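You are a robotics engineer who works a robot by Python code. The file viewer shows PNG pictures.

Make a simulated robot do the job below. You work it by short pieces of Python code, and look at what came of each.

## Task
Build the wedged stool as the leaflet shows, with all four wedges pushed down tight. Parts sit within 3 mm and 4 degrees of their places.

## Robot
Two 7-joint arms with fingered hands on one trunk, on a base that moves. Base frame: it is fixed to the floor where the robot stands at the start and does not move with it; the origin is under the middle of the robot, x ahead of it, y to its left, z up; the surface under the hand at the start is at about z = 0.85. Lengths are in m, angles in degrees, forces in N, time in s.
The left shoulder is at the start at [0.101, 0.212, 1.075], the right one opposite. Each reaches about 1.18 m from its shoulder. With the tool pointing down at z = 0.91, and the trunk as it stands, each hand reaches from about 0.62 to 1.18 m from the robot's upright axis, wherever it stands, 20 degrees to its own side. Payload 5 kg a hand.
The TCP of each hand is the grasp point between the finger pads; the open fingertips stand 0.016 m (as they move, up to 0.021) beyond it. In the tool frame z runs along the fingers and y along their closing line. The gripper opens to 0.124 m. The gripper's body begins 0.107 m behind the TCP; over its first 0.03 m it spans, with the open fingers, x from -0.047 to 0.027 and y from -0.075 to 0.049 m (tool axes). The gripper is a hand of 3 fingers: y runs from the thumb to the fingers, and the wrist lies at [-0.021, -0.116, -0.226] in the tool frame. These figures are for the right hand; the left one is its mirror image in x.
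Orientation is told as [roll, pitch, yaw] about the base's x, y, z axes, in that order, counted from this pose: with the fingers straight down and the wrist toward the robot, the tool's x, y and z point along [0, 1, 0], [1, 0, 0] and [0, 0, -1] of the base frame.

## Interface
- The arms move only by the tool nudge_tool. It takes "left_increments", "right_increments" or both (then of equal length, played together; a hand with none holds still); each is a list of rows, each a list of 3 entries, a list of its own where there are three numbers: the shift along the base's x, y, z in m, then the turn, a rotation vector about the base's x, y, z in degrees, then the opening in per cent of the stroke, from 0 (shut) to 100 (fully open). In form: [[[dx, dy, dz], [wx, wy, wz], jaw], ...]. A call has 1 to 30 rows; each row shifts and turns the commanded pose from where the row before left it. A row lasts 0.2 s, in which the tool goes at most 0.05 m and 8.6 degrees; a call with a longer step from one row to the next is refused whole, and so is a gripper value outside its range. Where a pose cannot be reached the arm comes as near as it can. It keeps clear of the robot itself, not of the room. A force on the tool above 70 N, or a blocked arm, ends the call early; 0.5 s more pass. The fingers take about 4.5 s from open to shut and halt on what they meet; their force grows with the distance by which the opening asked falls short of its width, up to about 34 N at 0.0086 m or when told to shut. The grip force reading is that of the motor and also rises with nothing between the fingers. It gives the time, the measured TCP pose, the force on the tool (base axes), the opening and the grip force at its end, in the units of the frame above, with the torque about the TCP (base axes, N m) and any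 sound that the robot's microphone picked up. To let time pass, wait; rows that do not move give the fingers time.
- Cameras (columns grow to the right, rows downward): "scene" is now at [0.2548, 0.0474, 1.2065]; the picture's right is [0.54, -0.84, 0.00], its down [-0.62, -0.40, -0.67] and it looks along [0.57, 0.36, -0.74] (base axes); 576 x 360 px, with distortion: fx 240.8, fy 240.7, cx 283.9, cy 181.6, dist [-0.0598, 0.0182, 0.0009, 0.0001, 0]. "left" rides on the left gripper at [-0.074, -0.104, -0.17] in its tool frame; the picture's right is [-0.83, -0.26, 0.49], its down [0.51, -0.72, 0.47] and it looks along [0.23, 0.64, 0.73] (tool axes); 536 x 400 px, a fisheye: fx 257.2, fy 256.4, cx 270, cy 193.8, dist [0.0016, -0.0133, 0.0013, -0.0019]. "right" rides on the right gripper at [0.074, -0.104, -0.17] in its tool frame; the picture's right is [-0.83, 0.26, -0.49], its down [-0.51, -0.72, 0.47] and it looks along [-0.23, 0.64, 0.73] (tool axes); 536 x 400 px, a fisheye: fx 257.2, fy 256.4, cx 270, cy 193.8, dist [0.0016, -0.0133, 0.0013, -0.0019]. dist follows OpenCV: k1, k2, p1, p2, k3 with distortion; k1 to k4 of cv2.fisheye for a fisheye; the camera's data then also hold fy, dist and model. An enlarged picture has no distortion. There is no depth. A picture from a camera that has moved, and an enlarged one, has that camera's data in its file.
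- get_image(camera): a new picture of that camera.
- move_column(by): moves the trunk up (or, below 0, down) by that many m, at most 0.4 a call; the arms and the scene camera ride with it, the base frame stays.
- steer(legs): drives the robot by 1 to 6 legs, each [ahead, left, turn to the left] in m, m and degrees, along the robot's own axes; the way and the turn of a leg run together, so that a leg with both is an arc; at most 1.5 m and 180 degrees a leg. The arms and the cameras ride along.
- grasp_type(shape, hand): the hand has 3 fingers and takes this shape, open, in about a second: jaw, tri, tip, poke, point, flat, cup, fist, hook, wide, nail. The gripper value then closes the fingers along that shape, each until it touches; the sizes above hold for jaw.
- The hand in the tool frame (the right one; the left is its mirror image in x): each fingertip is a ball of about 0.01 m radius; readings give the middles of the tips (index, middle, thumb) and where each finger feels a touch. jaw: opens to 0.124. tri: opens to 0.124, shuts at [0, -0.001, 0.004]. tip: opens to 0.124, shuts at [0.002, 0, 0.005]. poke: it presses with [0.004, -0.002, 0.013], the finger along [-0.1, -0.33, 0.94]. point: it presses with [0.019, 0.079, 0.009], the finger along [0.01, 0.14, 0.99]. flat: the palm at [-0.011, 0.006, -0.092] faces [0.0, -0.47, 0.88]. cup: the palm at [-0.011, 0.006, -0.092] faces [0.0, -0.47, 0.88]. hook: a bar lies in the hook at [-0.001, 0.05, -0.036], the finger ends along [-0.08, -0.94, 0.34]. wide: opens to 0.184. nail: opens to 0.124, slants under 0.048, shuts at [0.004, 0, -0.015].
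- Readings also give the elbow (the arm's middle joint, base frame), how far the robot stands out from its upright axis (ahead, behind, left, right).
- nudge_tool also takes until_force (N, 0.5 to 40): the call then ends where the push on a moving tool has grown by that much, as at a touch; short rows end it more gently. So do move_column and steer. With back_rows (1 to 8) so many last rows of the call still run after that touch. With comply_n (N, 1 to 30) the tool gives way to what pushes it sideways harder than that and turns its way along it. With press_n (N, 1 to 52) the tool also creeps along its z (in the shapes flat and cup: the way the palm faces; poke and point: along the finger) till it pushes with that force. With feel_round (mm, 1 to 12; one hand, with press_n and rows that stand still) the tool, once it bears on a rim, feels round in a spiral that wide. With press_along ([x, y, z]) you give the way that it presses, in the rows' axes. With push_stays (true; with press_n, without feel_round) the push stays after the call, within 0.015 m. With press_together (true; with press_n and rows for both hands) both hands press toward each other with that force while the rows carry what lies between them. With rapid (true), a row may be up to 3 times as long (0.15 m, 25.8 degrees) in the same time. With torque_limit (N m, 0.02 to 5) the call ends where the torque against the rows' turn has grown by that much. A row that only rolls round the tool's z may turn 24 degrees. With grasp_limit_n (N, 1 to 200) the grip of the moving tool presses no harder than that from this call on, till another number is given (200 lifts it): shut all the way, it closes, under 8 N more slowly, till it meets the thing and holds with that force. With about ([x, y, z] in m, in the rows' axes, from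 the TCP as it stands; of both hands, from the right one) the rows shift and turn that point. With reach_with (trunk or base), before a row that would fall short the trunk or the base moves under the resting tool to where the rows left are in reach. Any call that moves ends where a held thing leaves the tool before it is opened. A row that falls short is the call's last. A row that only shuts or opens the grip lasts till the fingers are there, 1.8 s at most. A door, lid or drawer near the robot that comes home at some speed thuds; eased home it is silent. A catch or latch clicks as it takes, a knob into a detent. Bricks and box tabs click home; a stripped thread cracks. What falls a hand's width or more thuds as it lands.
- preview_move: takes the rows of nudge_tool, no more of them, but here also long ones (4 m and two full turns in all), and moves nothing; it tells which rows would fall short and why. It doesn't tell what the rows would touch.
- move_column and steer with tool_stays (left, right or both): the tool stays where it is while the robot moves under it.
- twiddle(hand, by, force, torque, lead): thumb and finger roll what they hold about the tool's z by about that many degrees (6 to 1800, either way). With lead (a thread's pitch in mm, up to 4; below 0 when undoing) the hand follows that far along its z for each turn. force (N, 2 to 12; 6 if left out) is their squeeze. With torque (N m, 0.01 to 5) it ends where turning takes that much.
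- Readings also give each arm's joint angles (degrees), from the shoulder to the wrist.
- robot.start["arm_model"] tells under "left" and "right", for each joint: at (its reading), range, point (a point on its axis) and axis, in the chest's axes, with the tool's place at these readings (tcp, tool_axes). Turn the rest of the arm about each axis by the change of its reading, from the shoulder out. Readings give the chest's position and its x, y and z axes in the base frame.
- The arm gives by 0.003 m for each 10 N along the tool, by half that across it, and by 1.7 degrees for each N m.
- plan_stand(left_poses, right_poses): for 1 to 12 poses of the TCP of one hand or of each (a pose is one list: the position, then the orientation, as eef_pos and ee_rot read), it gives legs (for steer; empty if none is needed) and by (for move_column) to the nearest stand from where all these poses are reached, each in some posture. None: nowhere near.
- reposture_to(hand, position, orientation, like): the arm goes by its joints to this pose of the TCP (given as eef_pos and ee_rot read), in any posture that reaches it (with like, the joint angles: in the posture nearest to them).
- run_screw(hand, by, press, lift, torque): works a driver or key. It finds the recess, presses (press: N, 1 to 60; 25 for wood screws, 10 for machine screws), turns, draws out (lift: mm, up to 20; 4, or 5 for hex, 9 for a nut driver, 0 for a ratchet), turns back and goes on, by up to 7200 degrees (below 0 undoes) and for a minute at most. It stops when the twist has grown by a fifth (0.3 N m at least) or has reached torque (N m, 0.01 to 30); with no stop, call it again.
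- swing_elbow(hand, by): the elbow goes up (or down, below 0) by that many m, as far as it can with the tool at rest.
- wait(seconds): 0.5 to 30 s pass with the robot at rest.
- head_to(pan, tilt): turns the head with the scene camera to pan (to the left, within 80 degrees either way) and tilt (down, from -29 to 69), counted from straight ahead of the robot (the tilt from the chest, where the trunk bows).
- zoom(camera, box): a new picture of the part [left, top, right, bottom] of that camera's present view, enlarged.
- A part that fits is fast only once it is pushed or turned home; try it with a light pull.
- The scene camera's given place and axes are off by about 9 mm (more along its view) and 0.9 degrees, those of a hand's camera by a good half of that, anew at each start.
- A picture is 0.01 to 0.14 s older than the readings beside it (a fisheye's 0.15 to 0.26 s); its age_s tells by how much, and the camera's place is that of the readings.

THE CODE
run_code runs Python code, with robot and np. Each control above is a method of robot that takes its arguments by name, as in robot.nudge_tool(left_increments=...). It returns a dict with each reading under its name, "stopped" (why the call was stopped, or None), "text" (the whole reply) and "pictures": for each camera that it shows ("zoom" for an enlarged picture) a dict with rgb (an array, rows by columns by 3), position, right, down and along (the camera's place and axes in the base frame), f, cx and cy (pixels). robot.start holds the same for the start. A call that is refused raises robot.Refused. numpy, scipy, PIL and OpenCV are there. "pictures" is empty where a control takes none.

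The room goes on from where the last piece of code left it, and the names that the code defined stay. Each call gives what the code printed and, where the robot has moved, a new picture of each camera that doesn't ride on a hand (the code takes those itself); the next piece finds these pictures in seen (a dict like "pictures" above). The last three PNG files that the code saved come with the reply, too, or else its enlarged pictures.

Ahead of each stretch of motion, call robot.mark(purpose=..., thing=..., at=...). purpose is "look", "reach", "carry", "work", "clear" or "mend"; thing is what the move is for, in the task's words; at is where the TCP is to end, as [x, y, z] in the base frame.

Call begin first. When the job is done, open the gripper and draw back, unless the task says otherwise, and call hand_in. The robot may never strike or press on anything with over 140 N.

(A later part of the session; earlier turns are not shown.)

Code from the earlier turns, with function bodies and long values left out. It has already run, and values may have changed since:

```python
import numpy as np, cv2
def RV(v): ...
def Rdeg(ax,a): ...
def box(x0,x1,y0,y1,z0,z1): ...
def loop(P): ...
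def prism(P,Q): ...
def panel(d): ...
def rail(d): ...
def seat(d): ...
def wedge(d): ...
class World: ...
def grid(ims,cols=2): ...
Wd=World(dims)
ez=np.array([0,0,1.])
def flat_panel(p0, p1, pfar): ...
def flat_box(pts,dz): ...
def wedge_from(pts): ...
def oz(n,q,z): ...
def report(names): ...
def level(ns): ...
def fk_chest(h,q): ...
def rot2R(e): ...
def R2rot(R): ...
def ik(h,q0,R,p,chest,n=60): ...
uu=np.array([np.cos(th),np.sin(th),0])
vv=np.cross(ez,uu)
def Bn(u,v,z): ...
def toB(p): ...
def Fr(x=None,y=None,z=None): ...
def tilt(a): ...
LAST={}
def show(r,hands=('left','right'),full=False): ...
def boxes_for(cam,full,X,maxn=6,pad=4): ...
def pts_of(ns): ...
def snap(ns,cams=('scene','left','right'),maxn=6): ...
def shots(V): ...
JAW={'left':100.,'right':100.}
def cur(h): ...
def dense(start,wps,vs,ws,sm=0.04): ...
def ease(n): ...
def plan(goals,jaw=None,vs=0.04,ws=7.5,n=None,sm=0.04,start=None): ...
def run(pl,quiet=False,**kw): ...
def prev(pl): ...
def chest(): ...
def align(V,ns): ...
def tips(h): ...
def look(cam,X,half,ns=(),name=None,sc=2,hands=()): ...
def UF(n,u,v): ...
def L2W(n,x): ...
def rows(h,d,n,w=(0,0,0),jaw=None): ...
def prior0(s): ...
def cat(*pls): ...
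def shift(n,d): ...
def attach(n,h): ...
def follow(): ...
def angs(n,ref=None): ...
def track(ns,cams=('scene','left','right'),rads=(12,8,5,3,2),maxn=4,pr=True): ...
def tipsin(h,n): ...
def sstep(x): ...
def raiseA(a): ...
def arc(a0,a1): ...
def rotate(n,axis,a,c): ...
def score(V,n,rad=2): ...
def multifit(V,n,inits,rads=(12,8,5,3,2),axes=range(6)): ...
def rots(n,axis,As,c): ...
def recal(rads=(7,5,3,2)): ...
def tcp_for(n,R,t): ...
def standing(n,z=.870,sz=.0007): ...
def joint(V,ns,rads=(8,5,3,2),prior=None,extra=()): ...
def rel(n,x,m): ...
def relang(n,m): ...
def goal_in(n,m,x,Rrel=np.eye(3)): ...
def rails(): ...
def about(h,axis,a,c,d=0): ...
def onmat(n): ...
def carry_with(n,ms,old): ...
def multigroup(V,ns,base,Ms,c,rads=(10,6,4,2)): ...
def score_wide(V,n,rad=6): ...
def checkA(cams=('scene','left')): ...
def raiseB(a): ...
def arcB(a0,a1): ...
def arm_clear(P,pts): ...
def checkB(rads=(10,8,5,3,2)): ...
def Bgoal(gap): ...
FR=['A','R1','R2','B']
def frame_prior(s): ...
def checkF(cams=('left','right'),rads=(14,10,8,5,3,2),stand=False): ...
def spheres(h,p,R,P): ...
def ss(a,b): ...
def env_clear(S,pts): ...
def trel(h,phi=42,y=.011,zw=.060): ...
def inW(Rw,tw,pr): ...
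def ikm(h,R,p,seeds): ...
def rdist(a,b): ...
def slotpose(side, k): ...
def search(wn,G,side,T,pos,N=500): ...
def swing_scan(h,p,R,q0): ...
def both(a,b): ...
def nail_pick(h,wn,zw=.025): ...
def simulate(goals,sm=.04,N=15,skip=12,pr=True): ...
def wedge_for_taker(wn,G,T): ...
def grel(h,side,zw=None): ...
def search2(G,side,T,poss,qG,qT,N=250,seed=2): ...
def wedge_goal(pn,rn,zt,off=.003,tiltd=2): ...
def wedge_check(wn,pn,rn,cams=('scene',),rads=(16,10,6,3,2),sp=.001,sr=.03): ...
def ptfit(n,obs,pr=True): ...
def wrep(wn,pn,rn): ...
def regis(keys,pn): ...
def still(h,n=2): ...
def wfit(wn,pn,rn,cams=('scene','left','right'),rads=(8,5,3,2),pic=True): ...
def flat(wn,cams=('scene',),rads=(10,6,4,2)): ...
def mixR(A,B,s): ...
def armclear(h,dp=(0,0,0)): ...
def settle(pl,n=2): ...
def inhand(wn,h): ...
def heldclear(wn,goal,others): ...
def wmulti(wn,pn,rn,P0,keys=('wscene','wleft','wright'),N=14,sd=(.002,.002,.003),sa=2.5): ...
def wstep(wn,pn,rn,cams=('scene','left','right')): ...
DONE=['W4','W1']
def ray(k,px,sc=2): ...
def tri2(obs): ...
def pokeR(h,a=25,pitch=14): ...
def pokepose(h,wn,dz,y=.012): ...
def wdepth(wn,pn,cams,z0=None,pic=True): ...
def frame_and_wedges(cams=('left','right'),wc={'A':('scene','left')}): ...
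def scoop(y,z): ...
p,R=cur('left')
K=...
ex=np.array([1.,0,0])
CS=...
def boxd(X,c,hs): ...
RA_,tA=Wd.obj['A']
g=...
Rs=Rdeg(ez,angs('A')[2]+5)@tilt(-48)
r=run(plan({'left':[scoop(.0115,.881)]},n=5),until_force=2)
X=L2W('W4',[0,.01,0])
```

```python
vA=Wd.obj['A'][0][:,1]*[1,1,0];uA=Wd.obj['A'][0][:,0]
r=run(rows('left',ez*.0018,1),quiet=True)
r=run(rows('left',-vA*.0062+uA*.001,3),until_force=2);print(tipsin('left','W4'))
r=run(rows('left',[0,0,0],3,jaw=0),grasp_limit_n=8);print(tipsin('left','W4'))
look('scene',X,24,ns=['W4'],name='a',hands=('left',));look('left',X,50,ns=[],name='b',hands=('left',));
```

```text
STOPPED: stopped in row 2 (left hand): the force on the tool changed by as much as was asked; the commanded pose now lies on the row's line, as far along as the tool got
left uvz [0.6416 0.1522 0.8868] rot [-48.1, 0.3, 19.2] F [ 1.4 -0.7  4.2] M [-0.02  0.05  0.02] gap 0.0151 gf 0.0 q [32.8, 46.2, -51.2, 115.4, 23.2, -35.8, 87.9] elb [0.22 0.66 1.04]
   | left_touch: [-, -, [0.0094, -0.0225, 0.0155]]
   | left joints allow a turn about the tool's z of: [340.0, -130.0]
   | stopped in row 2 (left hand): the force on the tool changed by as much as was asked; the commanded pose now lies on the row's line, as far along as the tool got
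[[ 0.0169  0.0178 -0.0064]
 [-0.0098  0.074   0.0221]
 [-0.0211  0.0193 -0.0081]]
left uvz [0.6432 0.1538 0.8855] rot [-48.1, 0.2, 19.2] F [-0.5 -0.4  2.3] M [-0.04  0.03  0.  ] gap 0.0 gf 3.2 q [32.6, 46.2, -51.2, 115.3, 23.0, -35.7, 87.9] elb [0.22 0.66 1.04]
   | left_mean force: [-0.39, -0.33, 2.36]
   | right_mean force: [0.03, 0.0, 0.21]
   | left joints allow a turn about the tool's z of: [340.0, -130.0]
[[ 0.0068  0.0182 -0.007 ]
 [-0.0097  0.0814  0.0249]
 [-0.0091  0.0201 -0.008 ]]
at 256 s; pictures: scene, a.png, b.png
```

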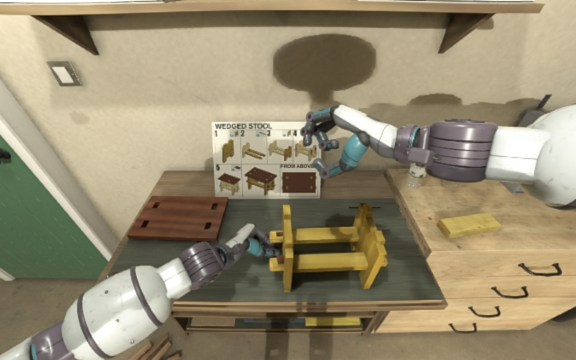

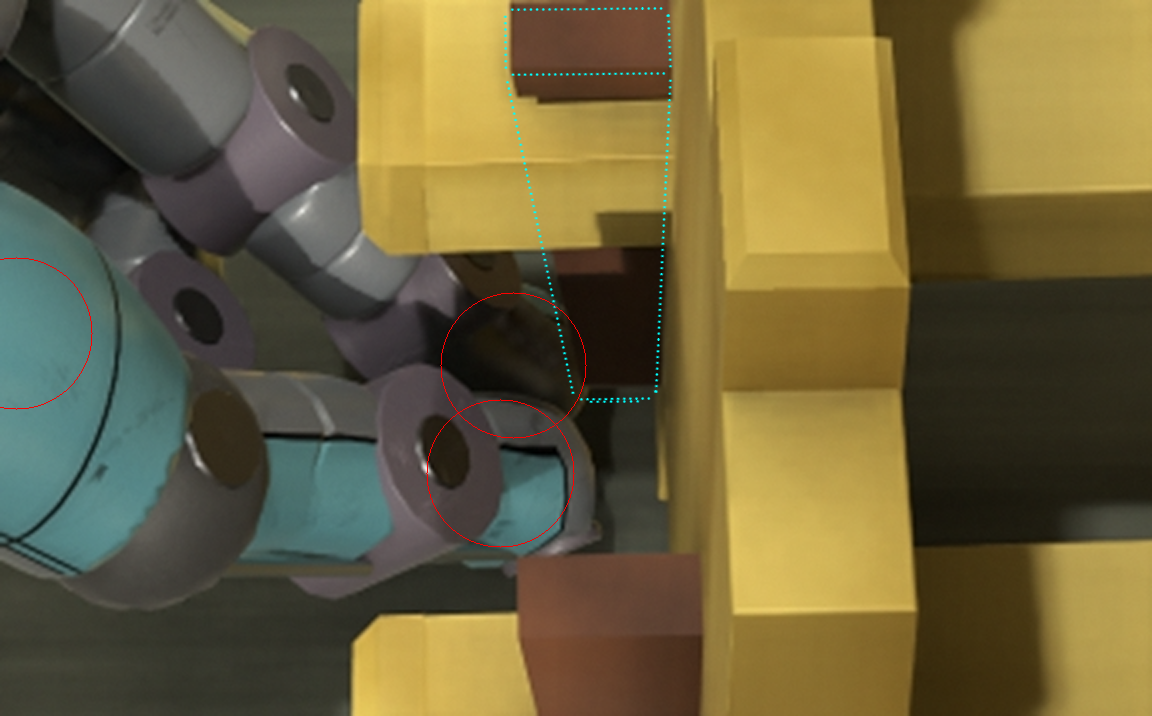

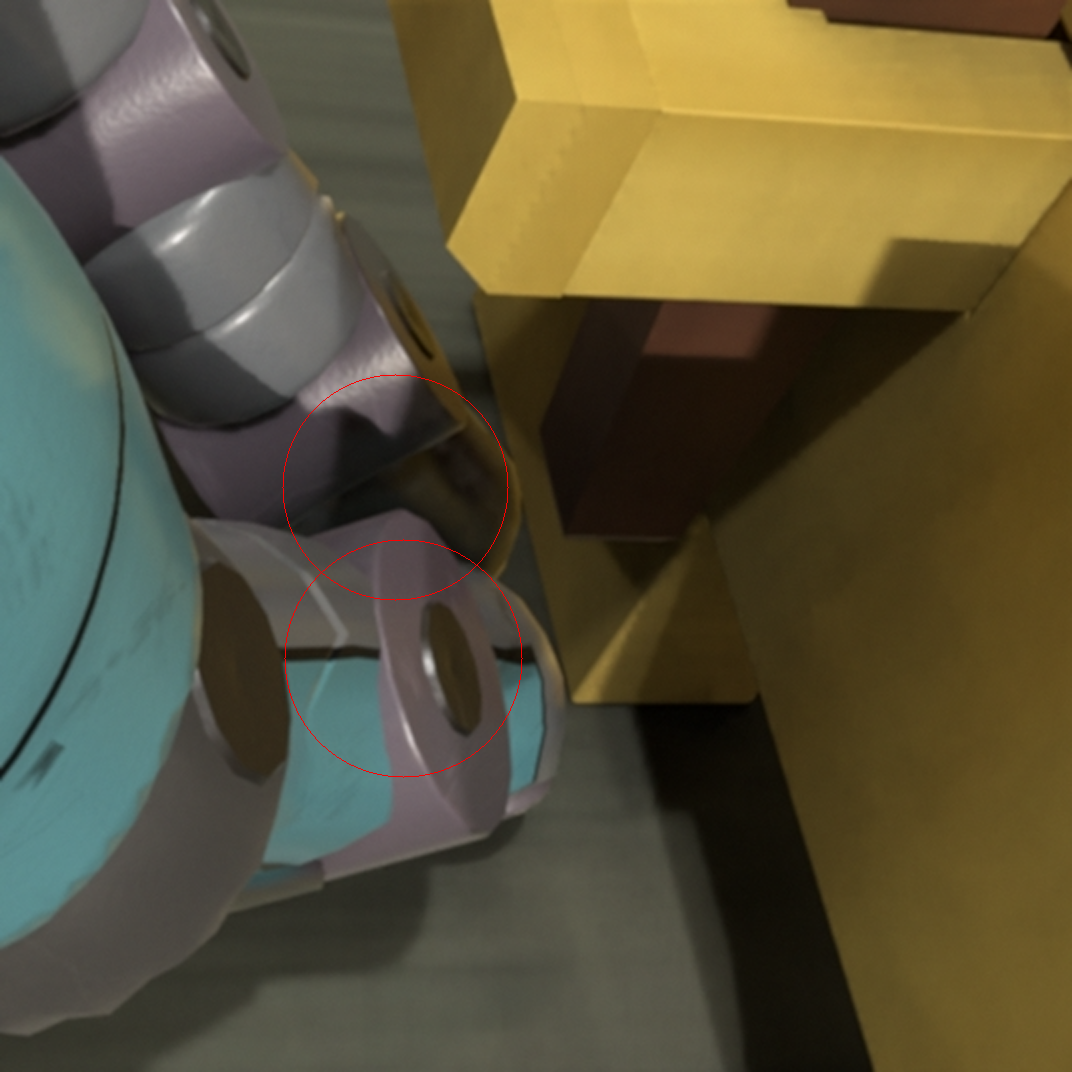

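```python
r=run(cat(rows('left',ez*.002,1),rows('left',-vA*.0065+uA*.002+ez*.0005,4),still('left')));print(tipsin('left','W4'))
look('scene',X,24,ns=['W4','A'],name='a',hands=('left',));look('left',X,50,ns=[],name='b',hands=('left',));
```

```text
left uvz [0.6447 0.1472 0.8884] rot [-48.1, 0.2, 19.2] F [-0.7  0.1 -0.9] M [0.02 0.01 0.01] gap 0.0004 gf 2.6 q [33.0, 45.4, -51.2, 115.2, 22.8, -36.4, 87.8] elb [0.22 0.65 1.04]
   | left_mean force: [0.14, 0.03, 0.22]
   | right_mean force: [-0.02, 0.32, 0.48]
   | left joints allow a turn about the tool's z of: [340.0, -130.0]
[[ 0.0102  0.0119 -0.0025]
 [-0.0071  0.0748  0.0295]
 [-0.0076  0.015  -0.0043]]
at 258 s; pictures: scene, a.png, b.png
```

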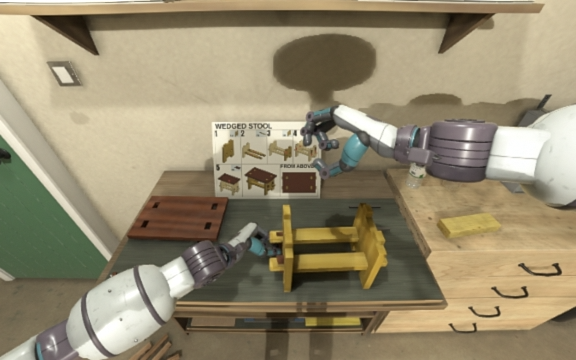

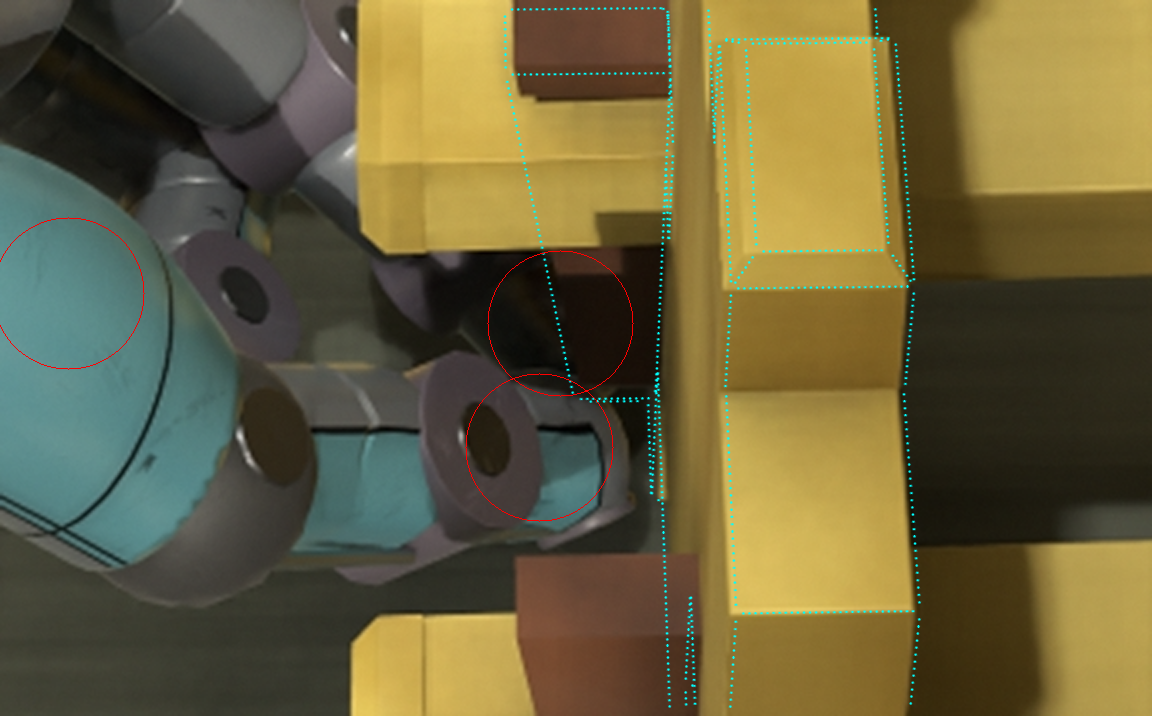

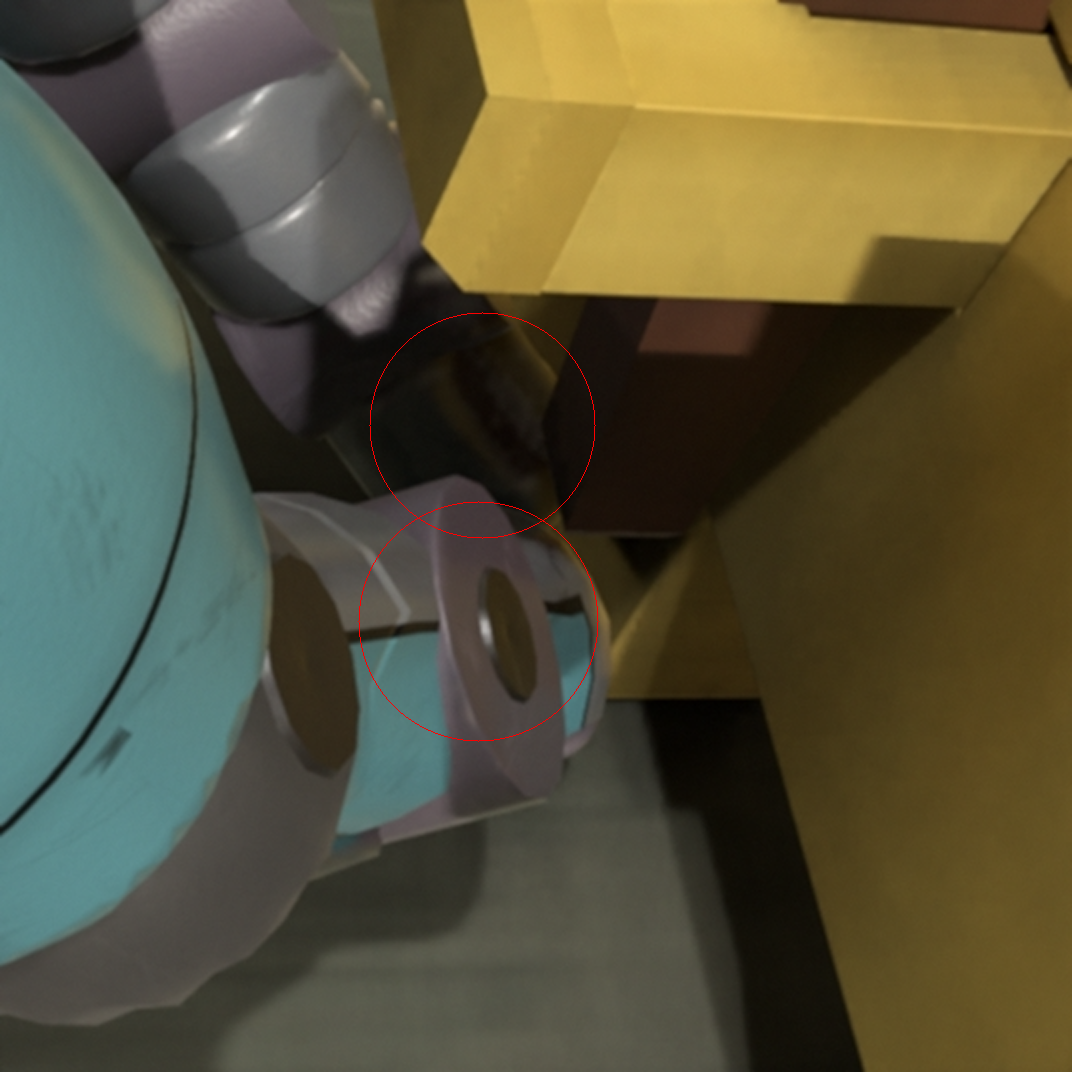

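```python
r=run(cat(rows('left',-vA*.0022+uA*.001,2),rows('left',ez*.012-vA*.0004,8),still('left')));print(tipsin('left','W4'))
X=L2W('A',[.045,.02,.05]);look('scene',X,28,ns=['W4','A','R2'],name='a',hands=('left',));look('left',X,70,ns=[],name='b',hands=('left',));
```

```text
left uvz [0.6462 0.145  0.8989] rot [-48.1, 0.2, 19.2] F [ 0.5  2.7 -0.7] M [-0.01 -0.01 -0.01] gap 0.0001 gf 3.6 q [33.6, 45.4, -50.9, 116.1, 23.5, -37.8, 87.8] elb [0.23 0.65 1.04]
   | left_mean force: [0.47, 1.71, -0.83]
   | right_mean force: [0.28, -0.17, -0.18]
   | left joints allow a turn about the tool's z of: [340.0, -120.0]
[[ 0.0088  0.0098  0.0072]
 [-0.0052  0.0767  0.042 ]
 [-0.0056  0.0135  0.0031]]
at 261 s; pictures: scene, a.png, b.png
```

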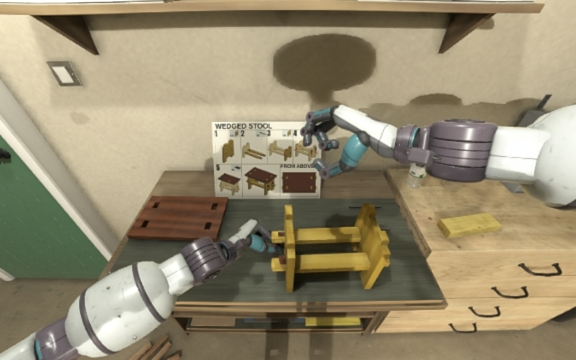

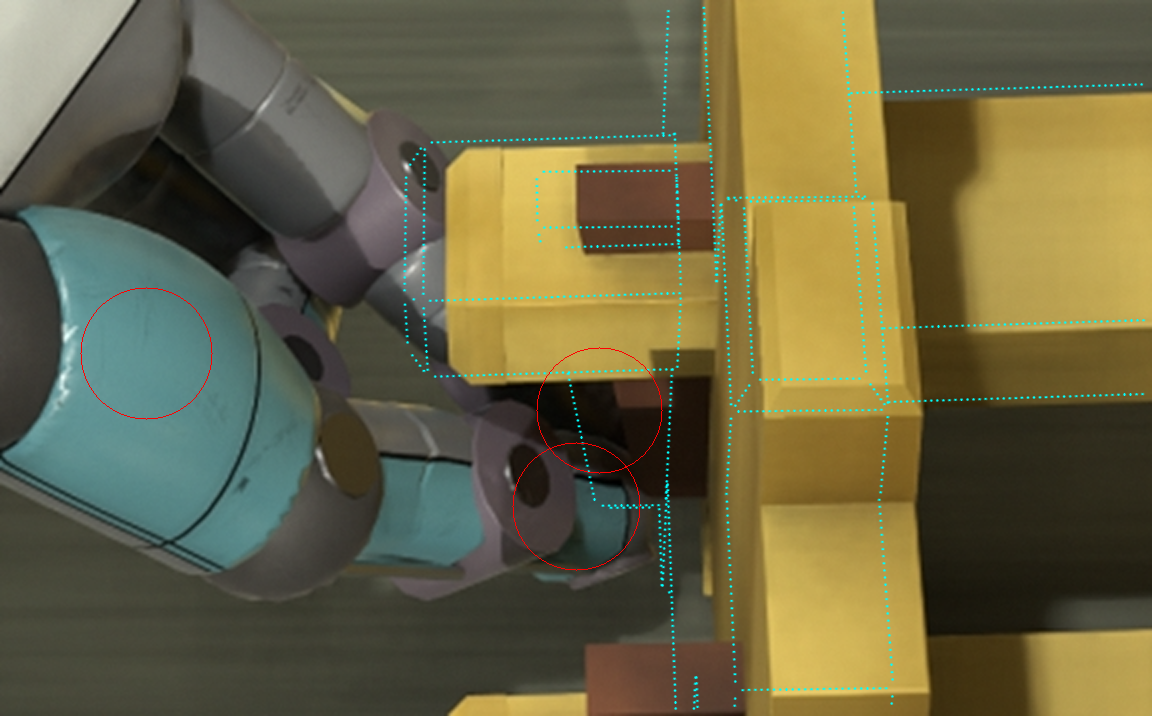

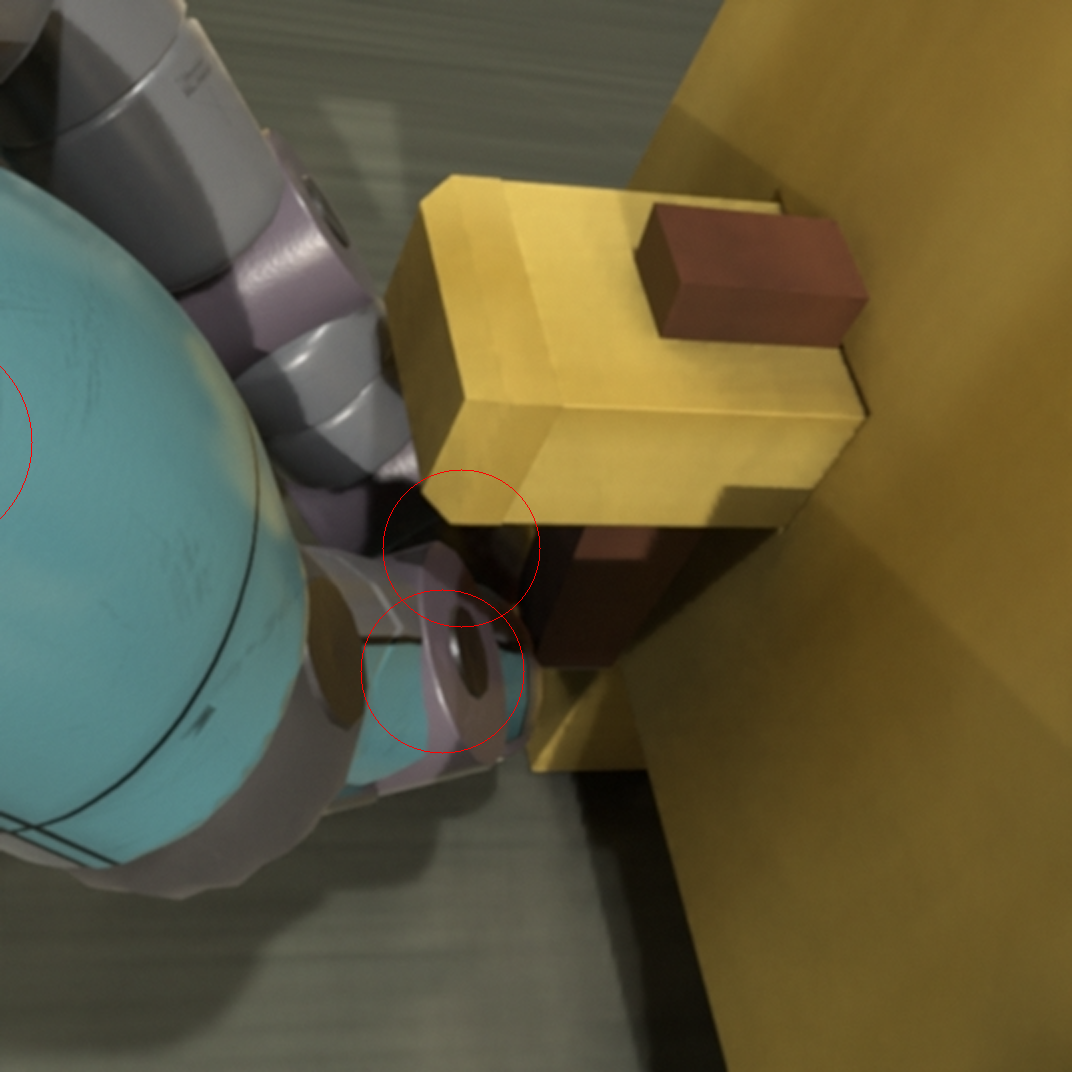

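```python
for n in FR+DONE: shift(n,-vv*.006-uu*.001)
frame_and_wedges()
vA=Wd.obj['A'][0][:,1]*[1,1,0];uA=Wd.obj['A'][0][:,0]
Rh=Rdeg(ez,angs('A')[2])@tilt(12);top=L2W('A',[.045,.001,.19]);gr=(top+ez*(.0105+.006)-Rh@np.array([.0045,0,-.015]),Rh)
goals={'right':[(gr[0]+ez*.04,Rh),gr],'left':[scoop(.019,.886)]}
simulate(goals);prev(plan(goals))
```

```text
n 1082 med 0.186 in1 0.941
n 3440 med 0.298 in1 0.854
('left', 103) [ 0.3 -0.3 -0.1  0.7 -1.1  1.9]
('right', 103) [-0.5  0.8 -1.5 -2.8 -0.5  0.2]
A [0.5981 0.113  0.8702] [ 1.08 -0.05  1.78]
B [ 0.6053 -0.1049  0.87  ] [ 2.9  -0.11  1.86]
R1 shoulder gaps mm [0.1 1. ]
R2 shoulder gaps mm [-0.1  1.1]
W1 depth mm 45.6
W4 depth mm 63.3
L err 0.000 fingers 0.010 arm 0.041 table 0.054 leaflet 0.207 | R err 0.000 fingers -0.004 arm 0.078 table 0.265 leaflet 0.291 | hands 0.108 {'left': [33, 45, -51, 116, 22, -37, 88], 'right': [121, 36, -124, 126, 46, -55, 111]}
10 rows: every row is in reach
left fingertips at the last pose, as now bent (base frame): [[0.603, 0.276, 0.887], [0.573, 0.336, 0.924], [0.587, 0.276, 0.883]]
right fingertips at the last pose, as now bent (base frame): [[0.629, 0.252, 1.076], [0.607, 0.22, 1.114], [0.58, 0.238, 1.077]]
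at 261 s; pictures: scene, dscene.png, dleft.png
```

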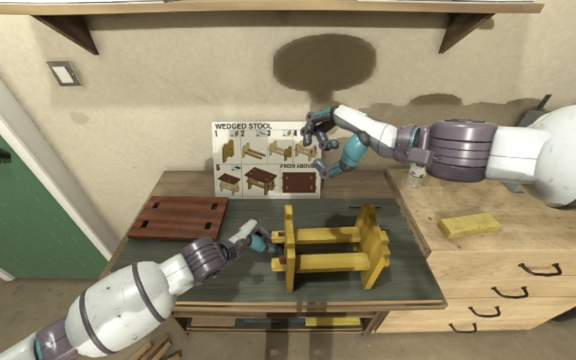

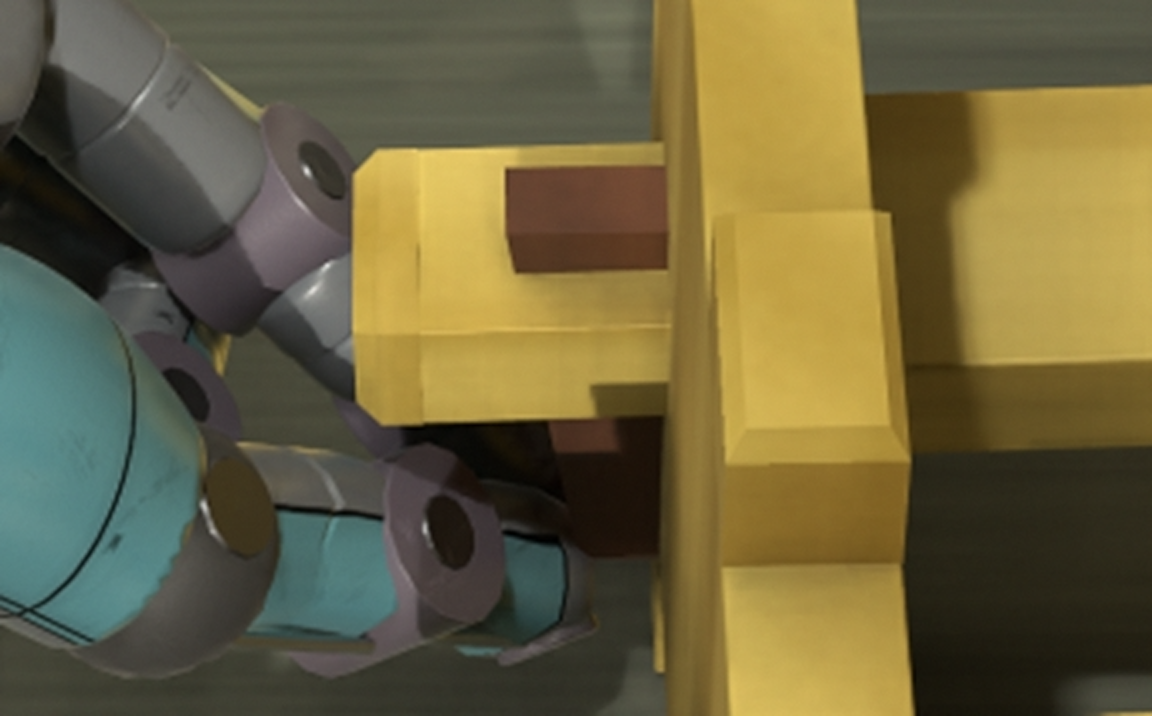

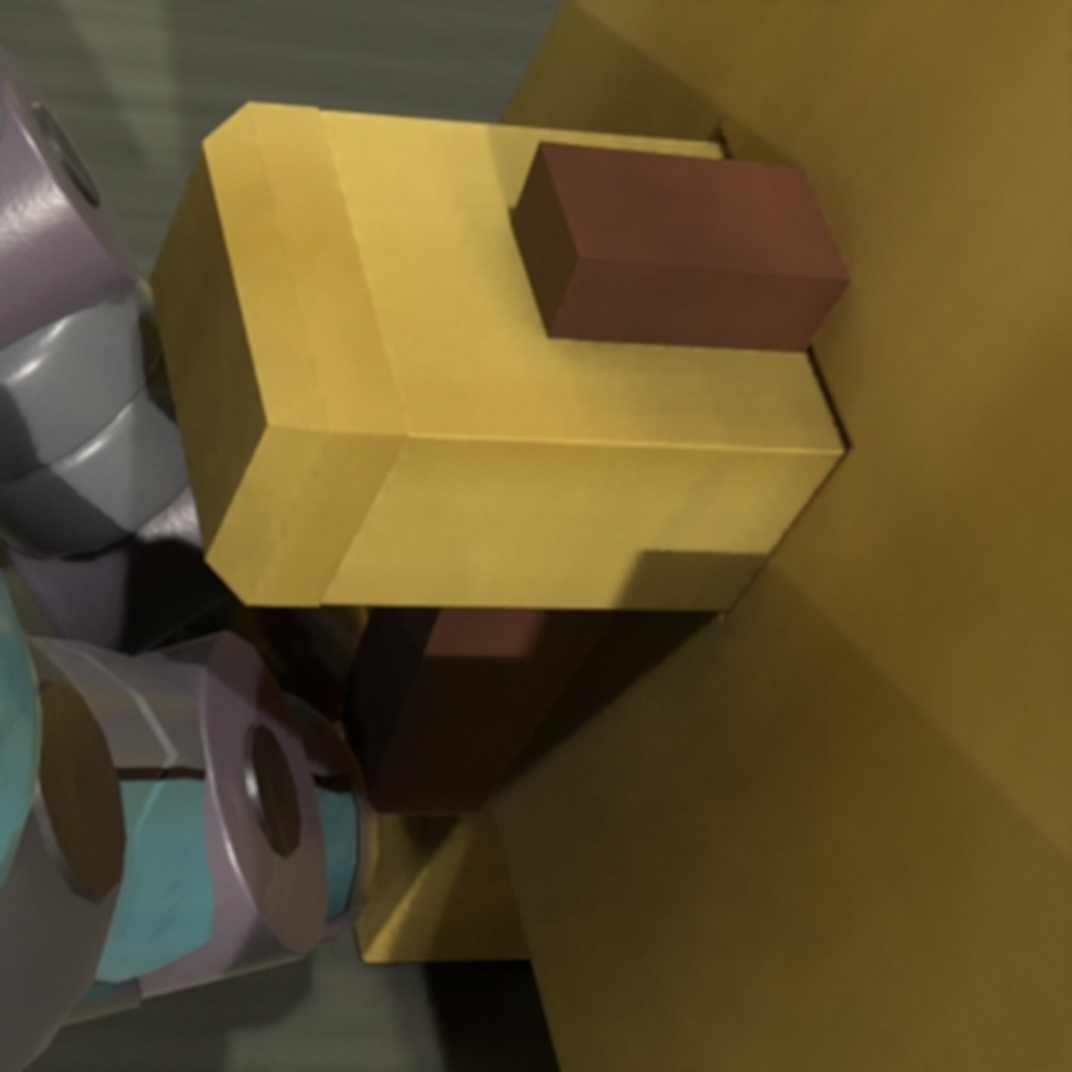

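```python
pL,RL=cur('left');goals['left']=[(pL-ez*.0115+vA*.0005,RL)]
r=run(settle(plan(goals,jaw={'right':0}),2),grasp_limit_n=15)
frame_and_wedges(cams=('left',));print(tipsin('right','A'),tipsin('left','W4'))
look('scene',top,30,ns=['A'],name='a',hands=('right',));look('right',top,60,ns=['A'],name='b',hands=('right',));
```

```text
right uvz [0.6438 0.111  1.0608] rot [11.9, -0.2, 14.2] F [0.3 0.1 0. ] M [ 0.01 -0.   -0.02] gap 0.0001 gf 2.3 q [120.6, 36.1, -123.9, 125.6, 45.8, -55.6, 110.6] elb [ 0.46 -0.35  1.48]
left uvz [0.6459 0.1454 0.8868] rot [-48.1, 0.2, 19.2] F [-0.   0.3  0. ] M [ 0.01 -0.   -0.01] gap 0.0001 gf 3.2 q [32.9, 45.1, -51.1, 115.0, 22.9, -36.6, 87.5] elb [0.22 0.65 1.04]
   | left_mean force: [0.08, 0.0, -0.19]
   | right_mean force: [-0.07, 0.18, 0.05]
   | left joints allow a turn about the tool's z of: [340.0, -130.0]
   | right joints allow a turn about the tool's z of: [90.0, -60.0]
n 1058 med 0.199 in1 0.925
n 2701 med 0.358 in1 0.822
('left', 106) [-0.8 -0.  -0.1  1.  -0.4  1.4]
A [0.5968 0.112  0.8711] [ 2.19 -0.04  2.01]
B [ 0.6046 -0.107   0.8707] [ 2.94 -0.11  2.3 ]
R1 shoulder gaps mm [0.5 0.6]
R2 shoulder gaps mm [-0.4  1. ]
W1 depth mm 45.3
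W4 depth mm 63.1
[[ 0.0532  0.0074  0.2037]
 [ 0.0433 -0.0183  0.2508]
 [ 0.0353  0.0057  0.2057]] [[ 0.0132  0.017  -0.0109]
 [-0.0031  0.0807  0.0203]
 [-0.0026  0.0212 -0.0125]]
at 264 s; pictures: scene, dleft.png, a.png, b.png
```

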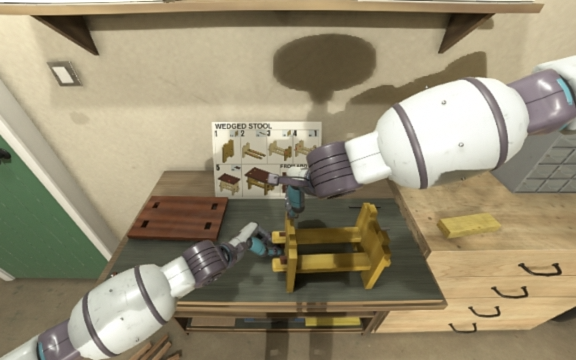

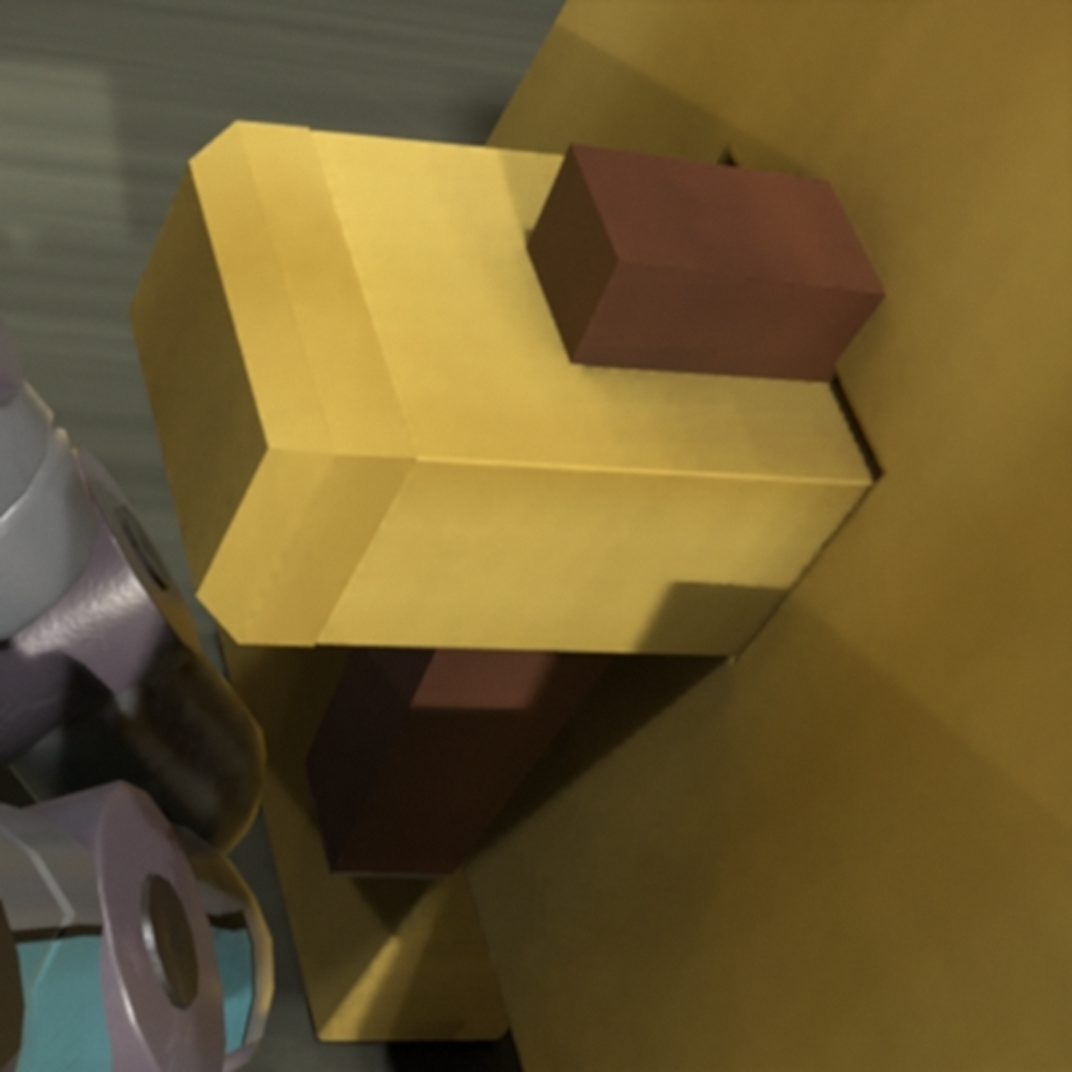

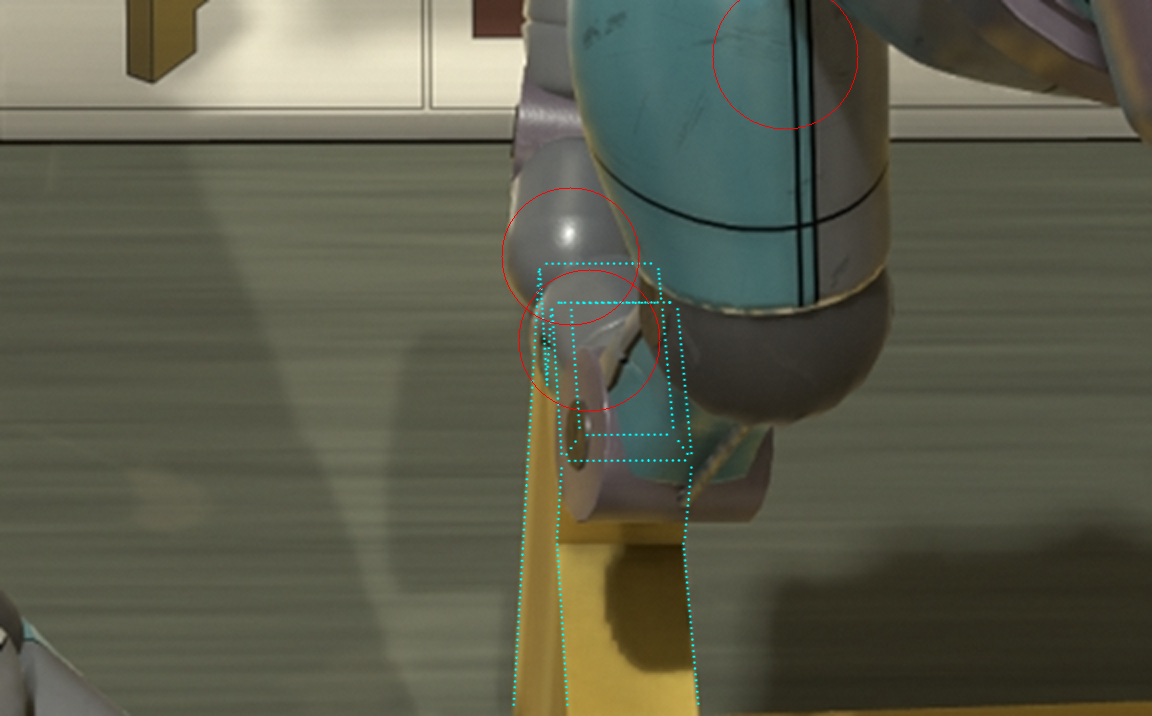

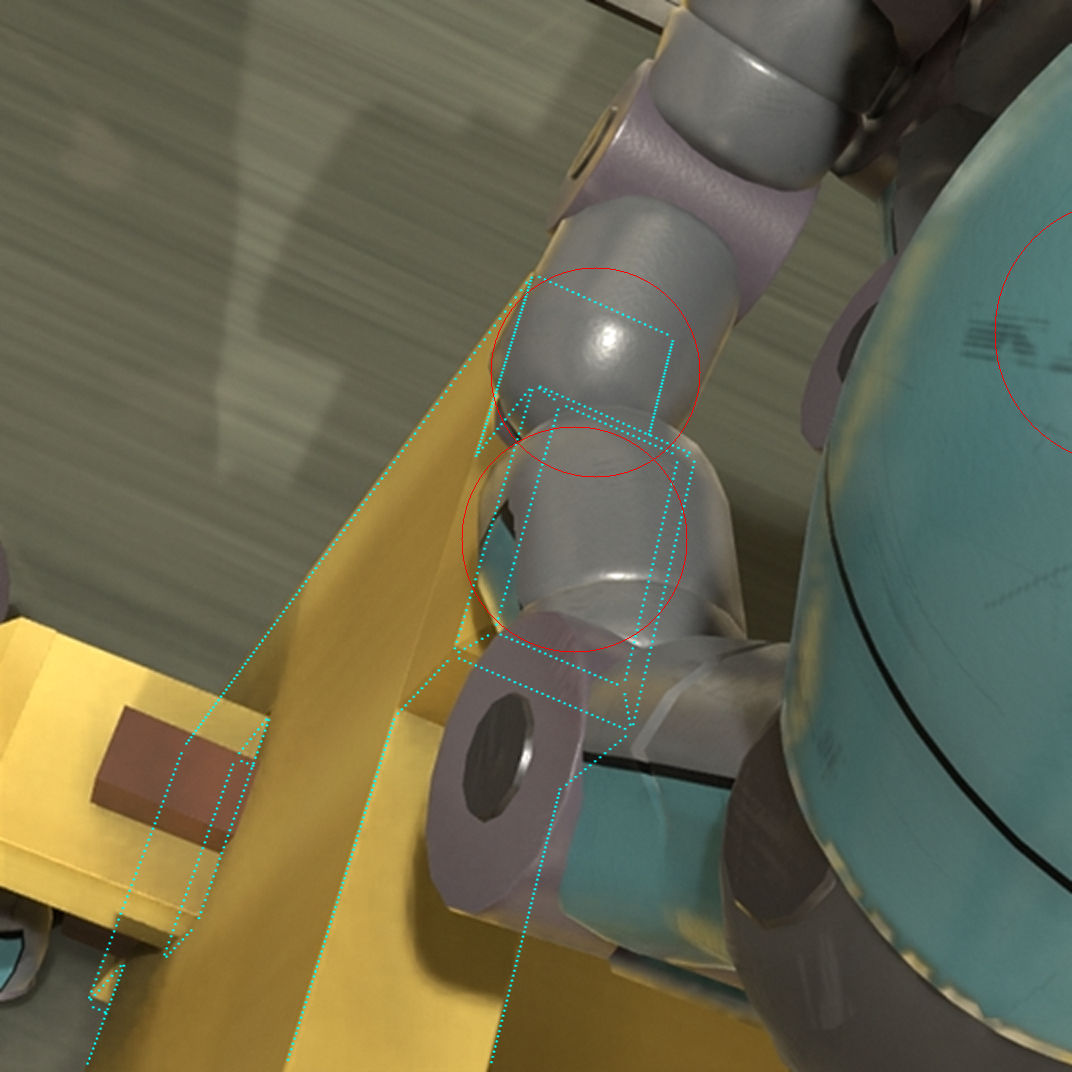

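```python
r=run(rows('right',-vA*.006-ez*.001,2),quiet=True)
r=run(rows('right',[0,0,0],6),press_n=15,press_along=[0,0,-1],push_stays=True)
r=run(cat(rows('left',-vA*.006-uA*.003+ez*.001,3),still('left')));show(r,['right'])
frame_and_wedges(cams=('left',));print(tipsin('right','A'),tipsin('left','W4'))
X=L2W('A',[.045,.02,.04]);look('scene',X,28,ns=['W4','A','R2'],name='a',hands=('left',));look('left',X,60,ns=[],name='b',hands=('left',));look('right',X,40,ns=[],name='c');
```

```text
right uvz [0.6422 0.104  1.0521] rot [12.1, -0.3, 14.0] F [-0.8 -1.  13.9] M [ 0.03 -0.03 -0.03] gap 0.0001 gf 15.1 q [119.4, 37.0, -124.0, 125.7, 44.1, -55.6, 110.5] elb [ 0.46 -0.36  1.46]
   | left_mean force: [0.03, 0.01, -0.15]
   | right_mean force: [-0.42, -1.38, 10.87]
   | right_still pressing with: 15
   | right joints allow a turn about the tool's z of: [120.0, -60.0]
left uvz [0.6426 0.1397 0.8883] rot [-48.1, 0.1, 19.2] F [-1.3  2.9  0.2] M [0.02 0.03 0.02] gap 0.0001 gf 3.2 q [32.7, 44.4, -51.0, 115.2, 22.3, -37.3, 87.7] elb [0.22 0.64 1.03]
   | left_mean force: [-0.46, 1.02, 0.26]
   | right_mean force: [-1.32, -1.73, 14.88]
   | right_still pressing with: 15
   | left joints allow a turn about the tool's z of: [330.0, -120.0]
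right uvz [0.6424 0.1041 1.0521] rot [12.0, -0.4, 14.2] F [-1.7 -2.4 15.1] M [-0.04 -0.   -0.01] gap 0.0001 gf 15.4 q [119.3, 37.1, -124.0, 125.6, 44.1, -55.5, 110.4] elb [ 0.46 -0.36  1.46]
   | left_mean force: [-0.46, 1.02, 0.26]
   | right_mean force: [-1.32, -1.73, 14.88]
   | right_still pressing with: 15
   | left joints allow a turn about the tool's z of: [330.0, -120.0]
n 1042 med 0.203 in1 0.943
n 2828 med 0.372 in1 0.813
('left', 109) [ 1.6  0.7 -0.1  1.2 -2.7  1. ]
A [0.5968 0.1122 0.8706] [2.25 0.08 2.01]
B [ 0.6049 -0.1104  0.8697] [ 0.71 -0.13  1.65]
R1 shoulder gaps mm [0.4 0.5]
R2 shoulder gaps mm [0.6 0.9]
W1 depth mm 45.4
W4 depth mm 62.7
[[ 0.0504  0.0031  0.1987]
 [ 0.0421 -0.0263  0.2499]
 [ 0.0356 -0.003   0.1997]] [[ 0.0094  0.0111 -0.0079]
 [-0.0067  0.075   0.0221]
 [-0.0067  0.016  -0.0097]]
at 268 s; pictures: scene, a.png, b.png, c.png
```

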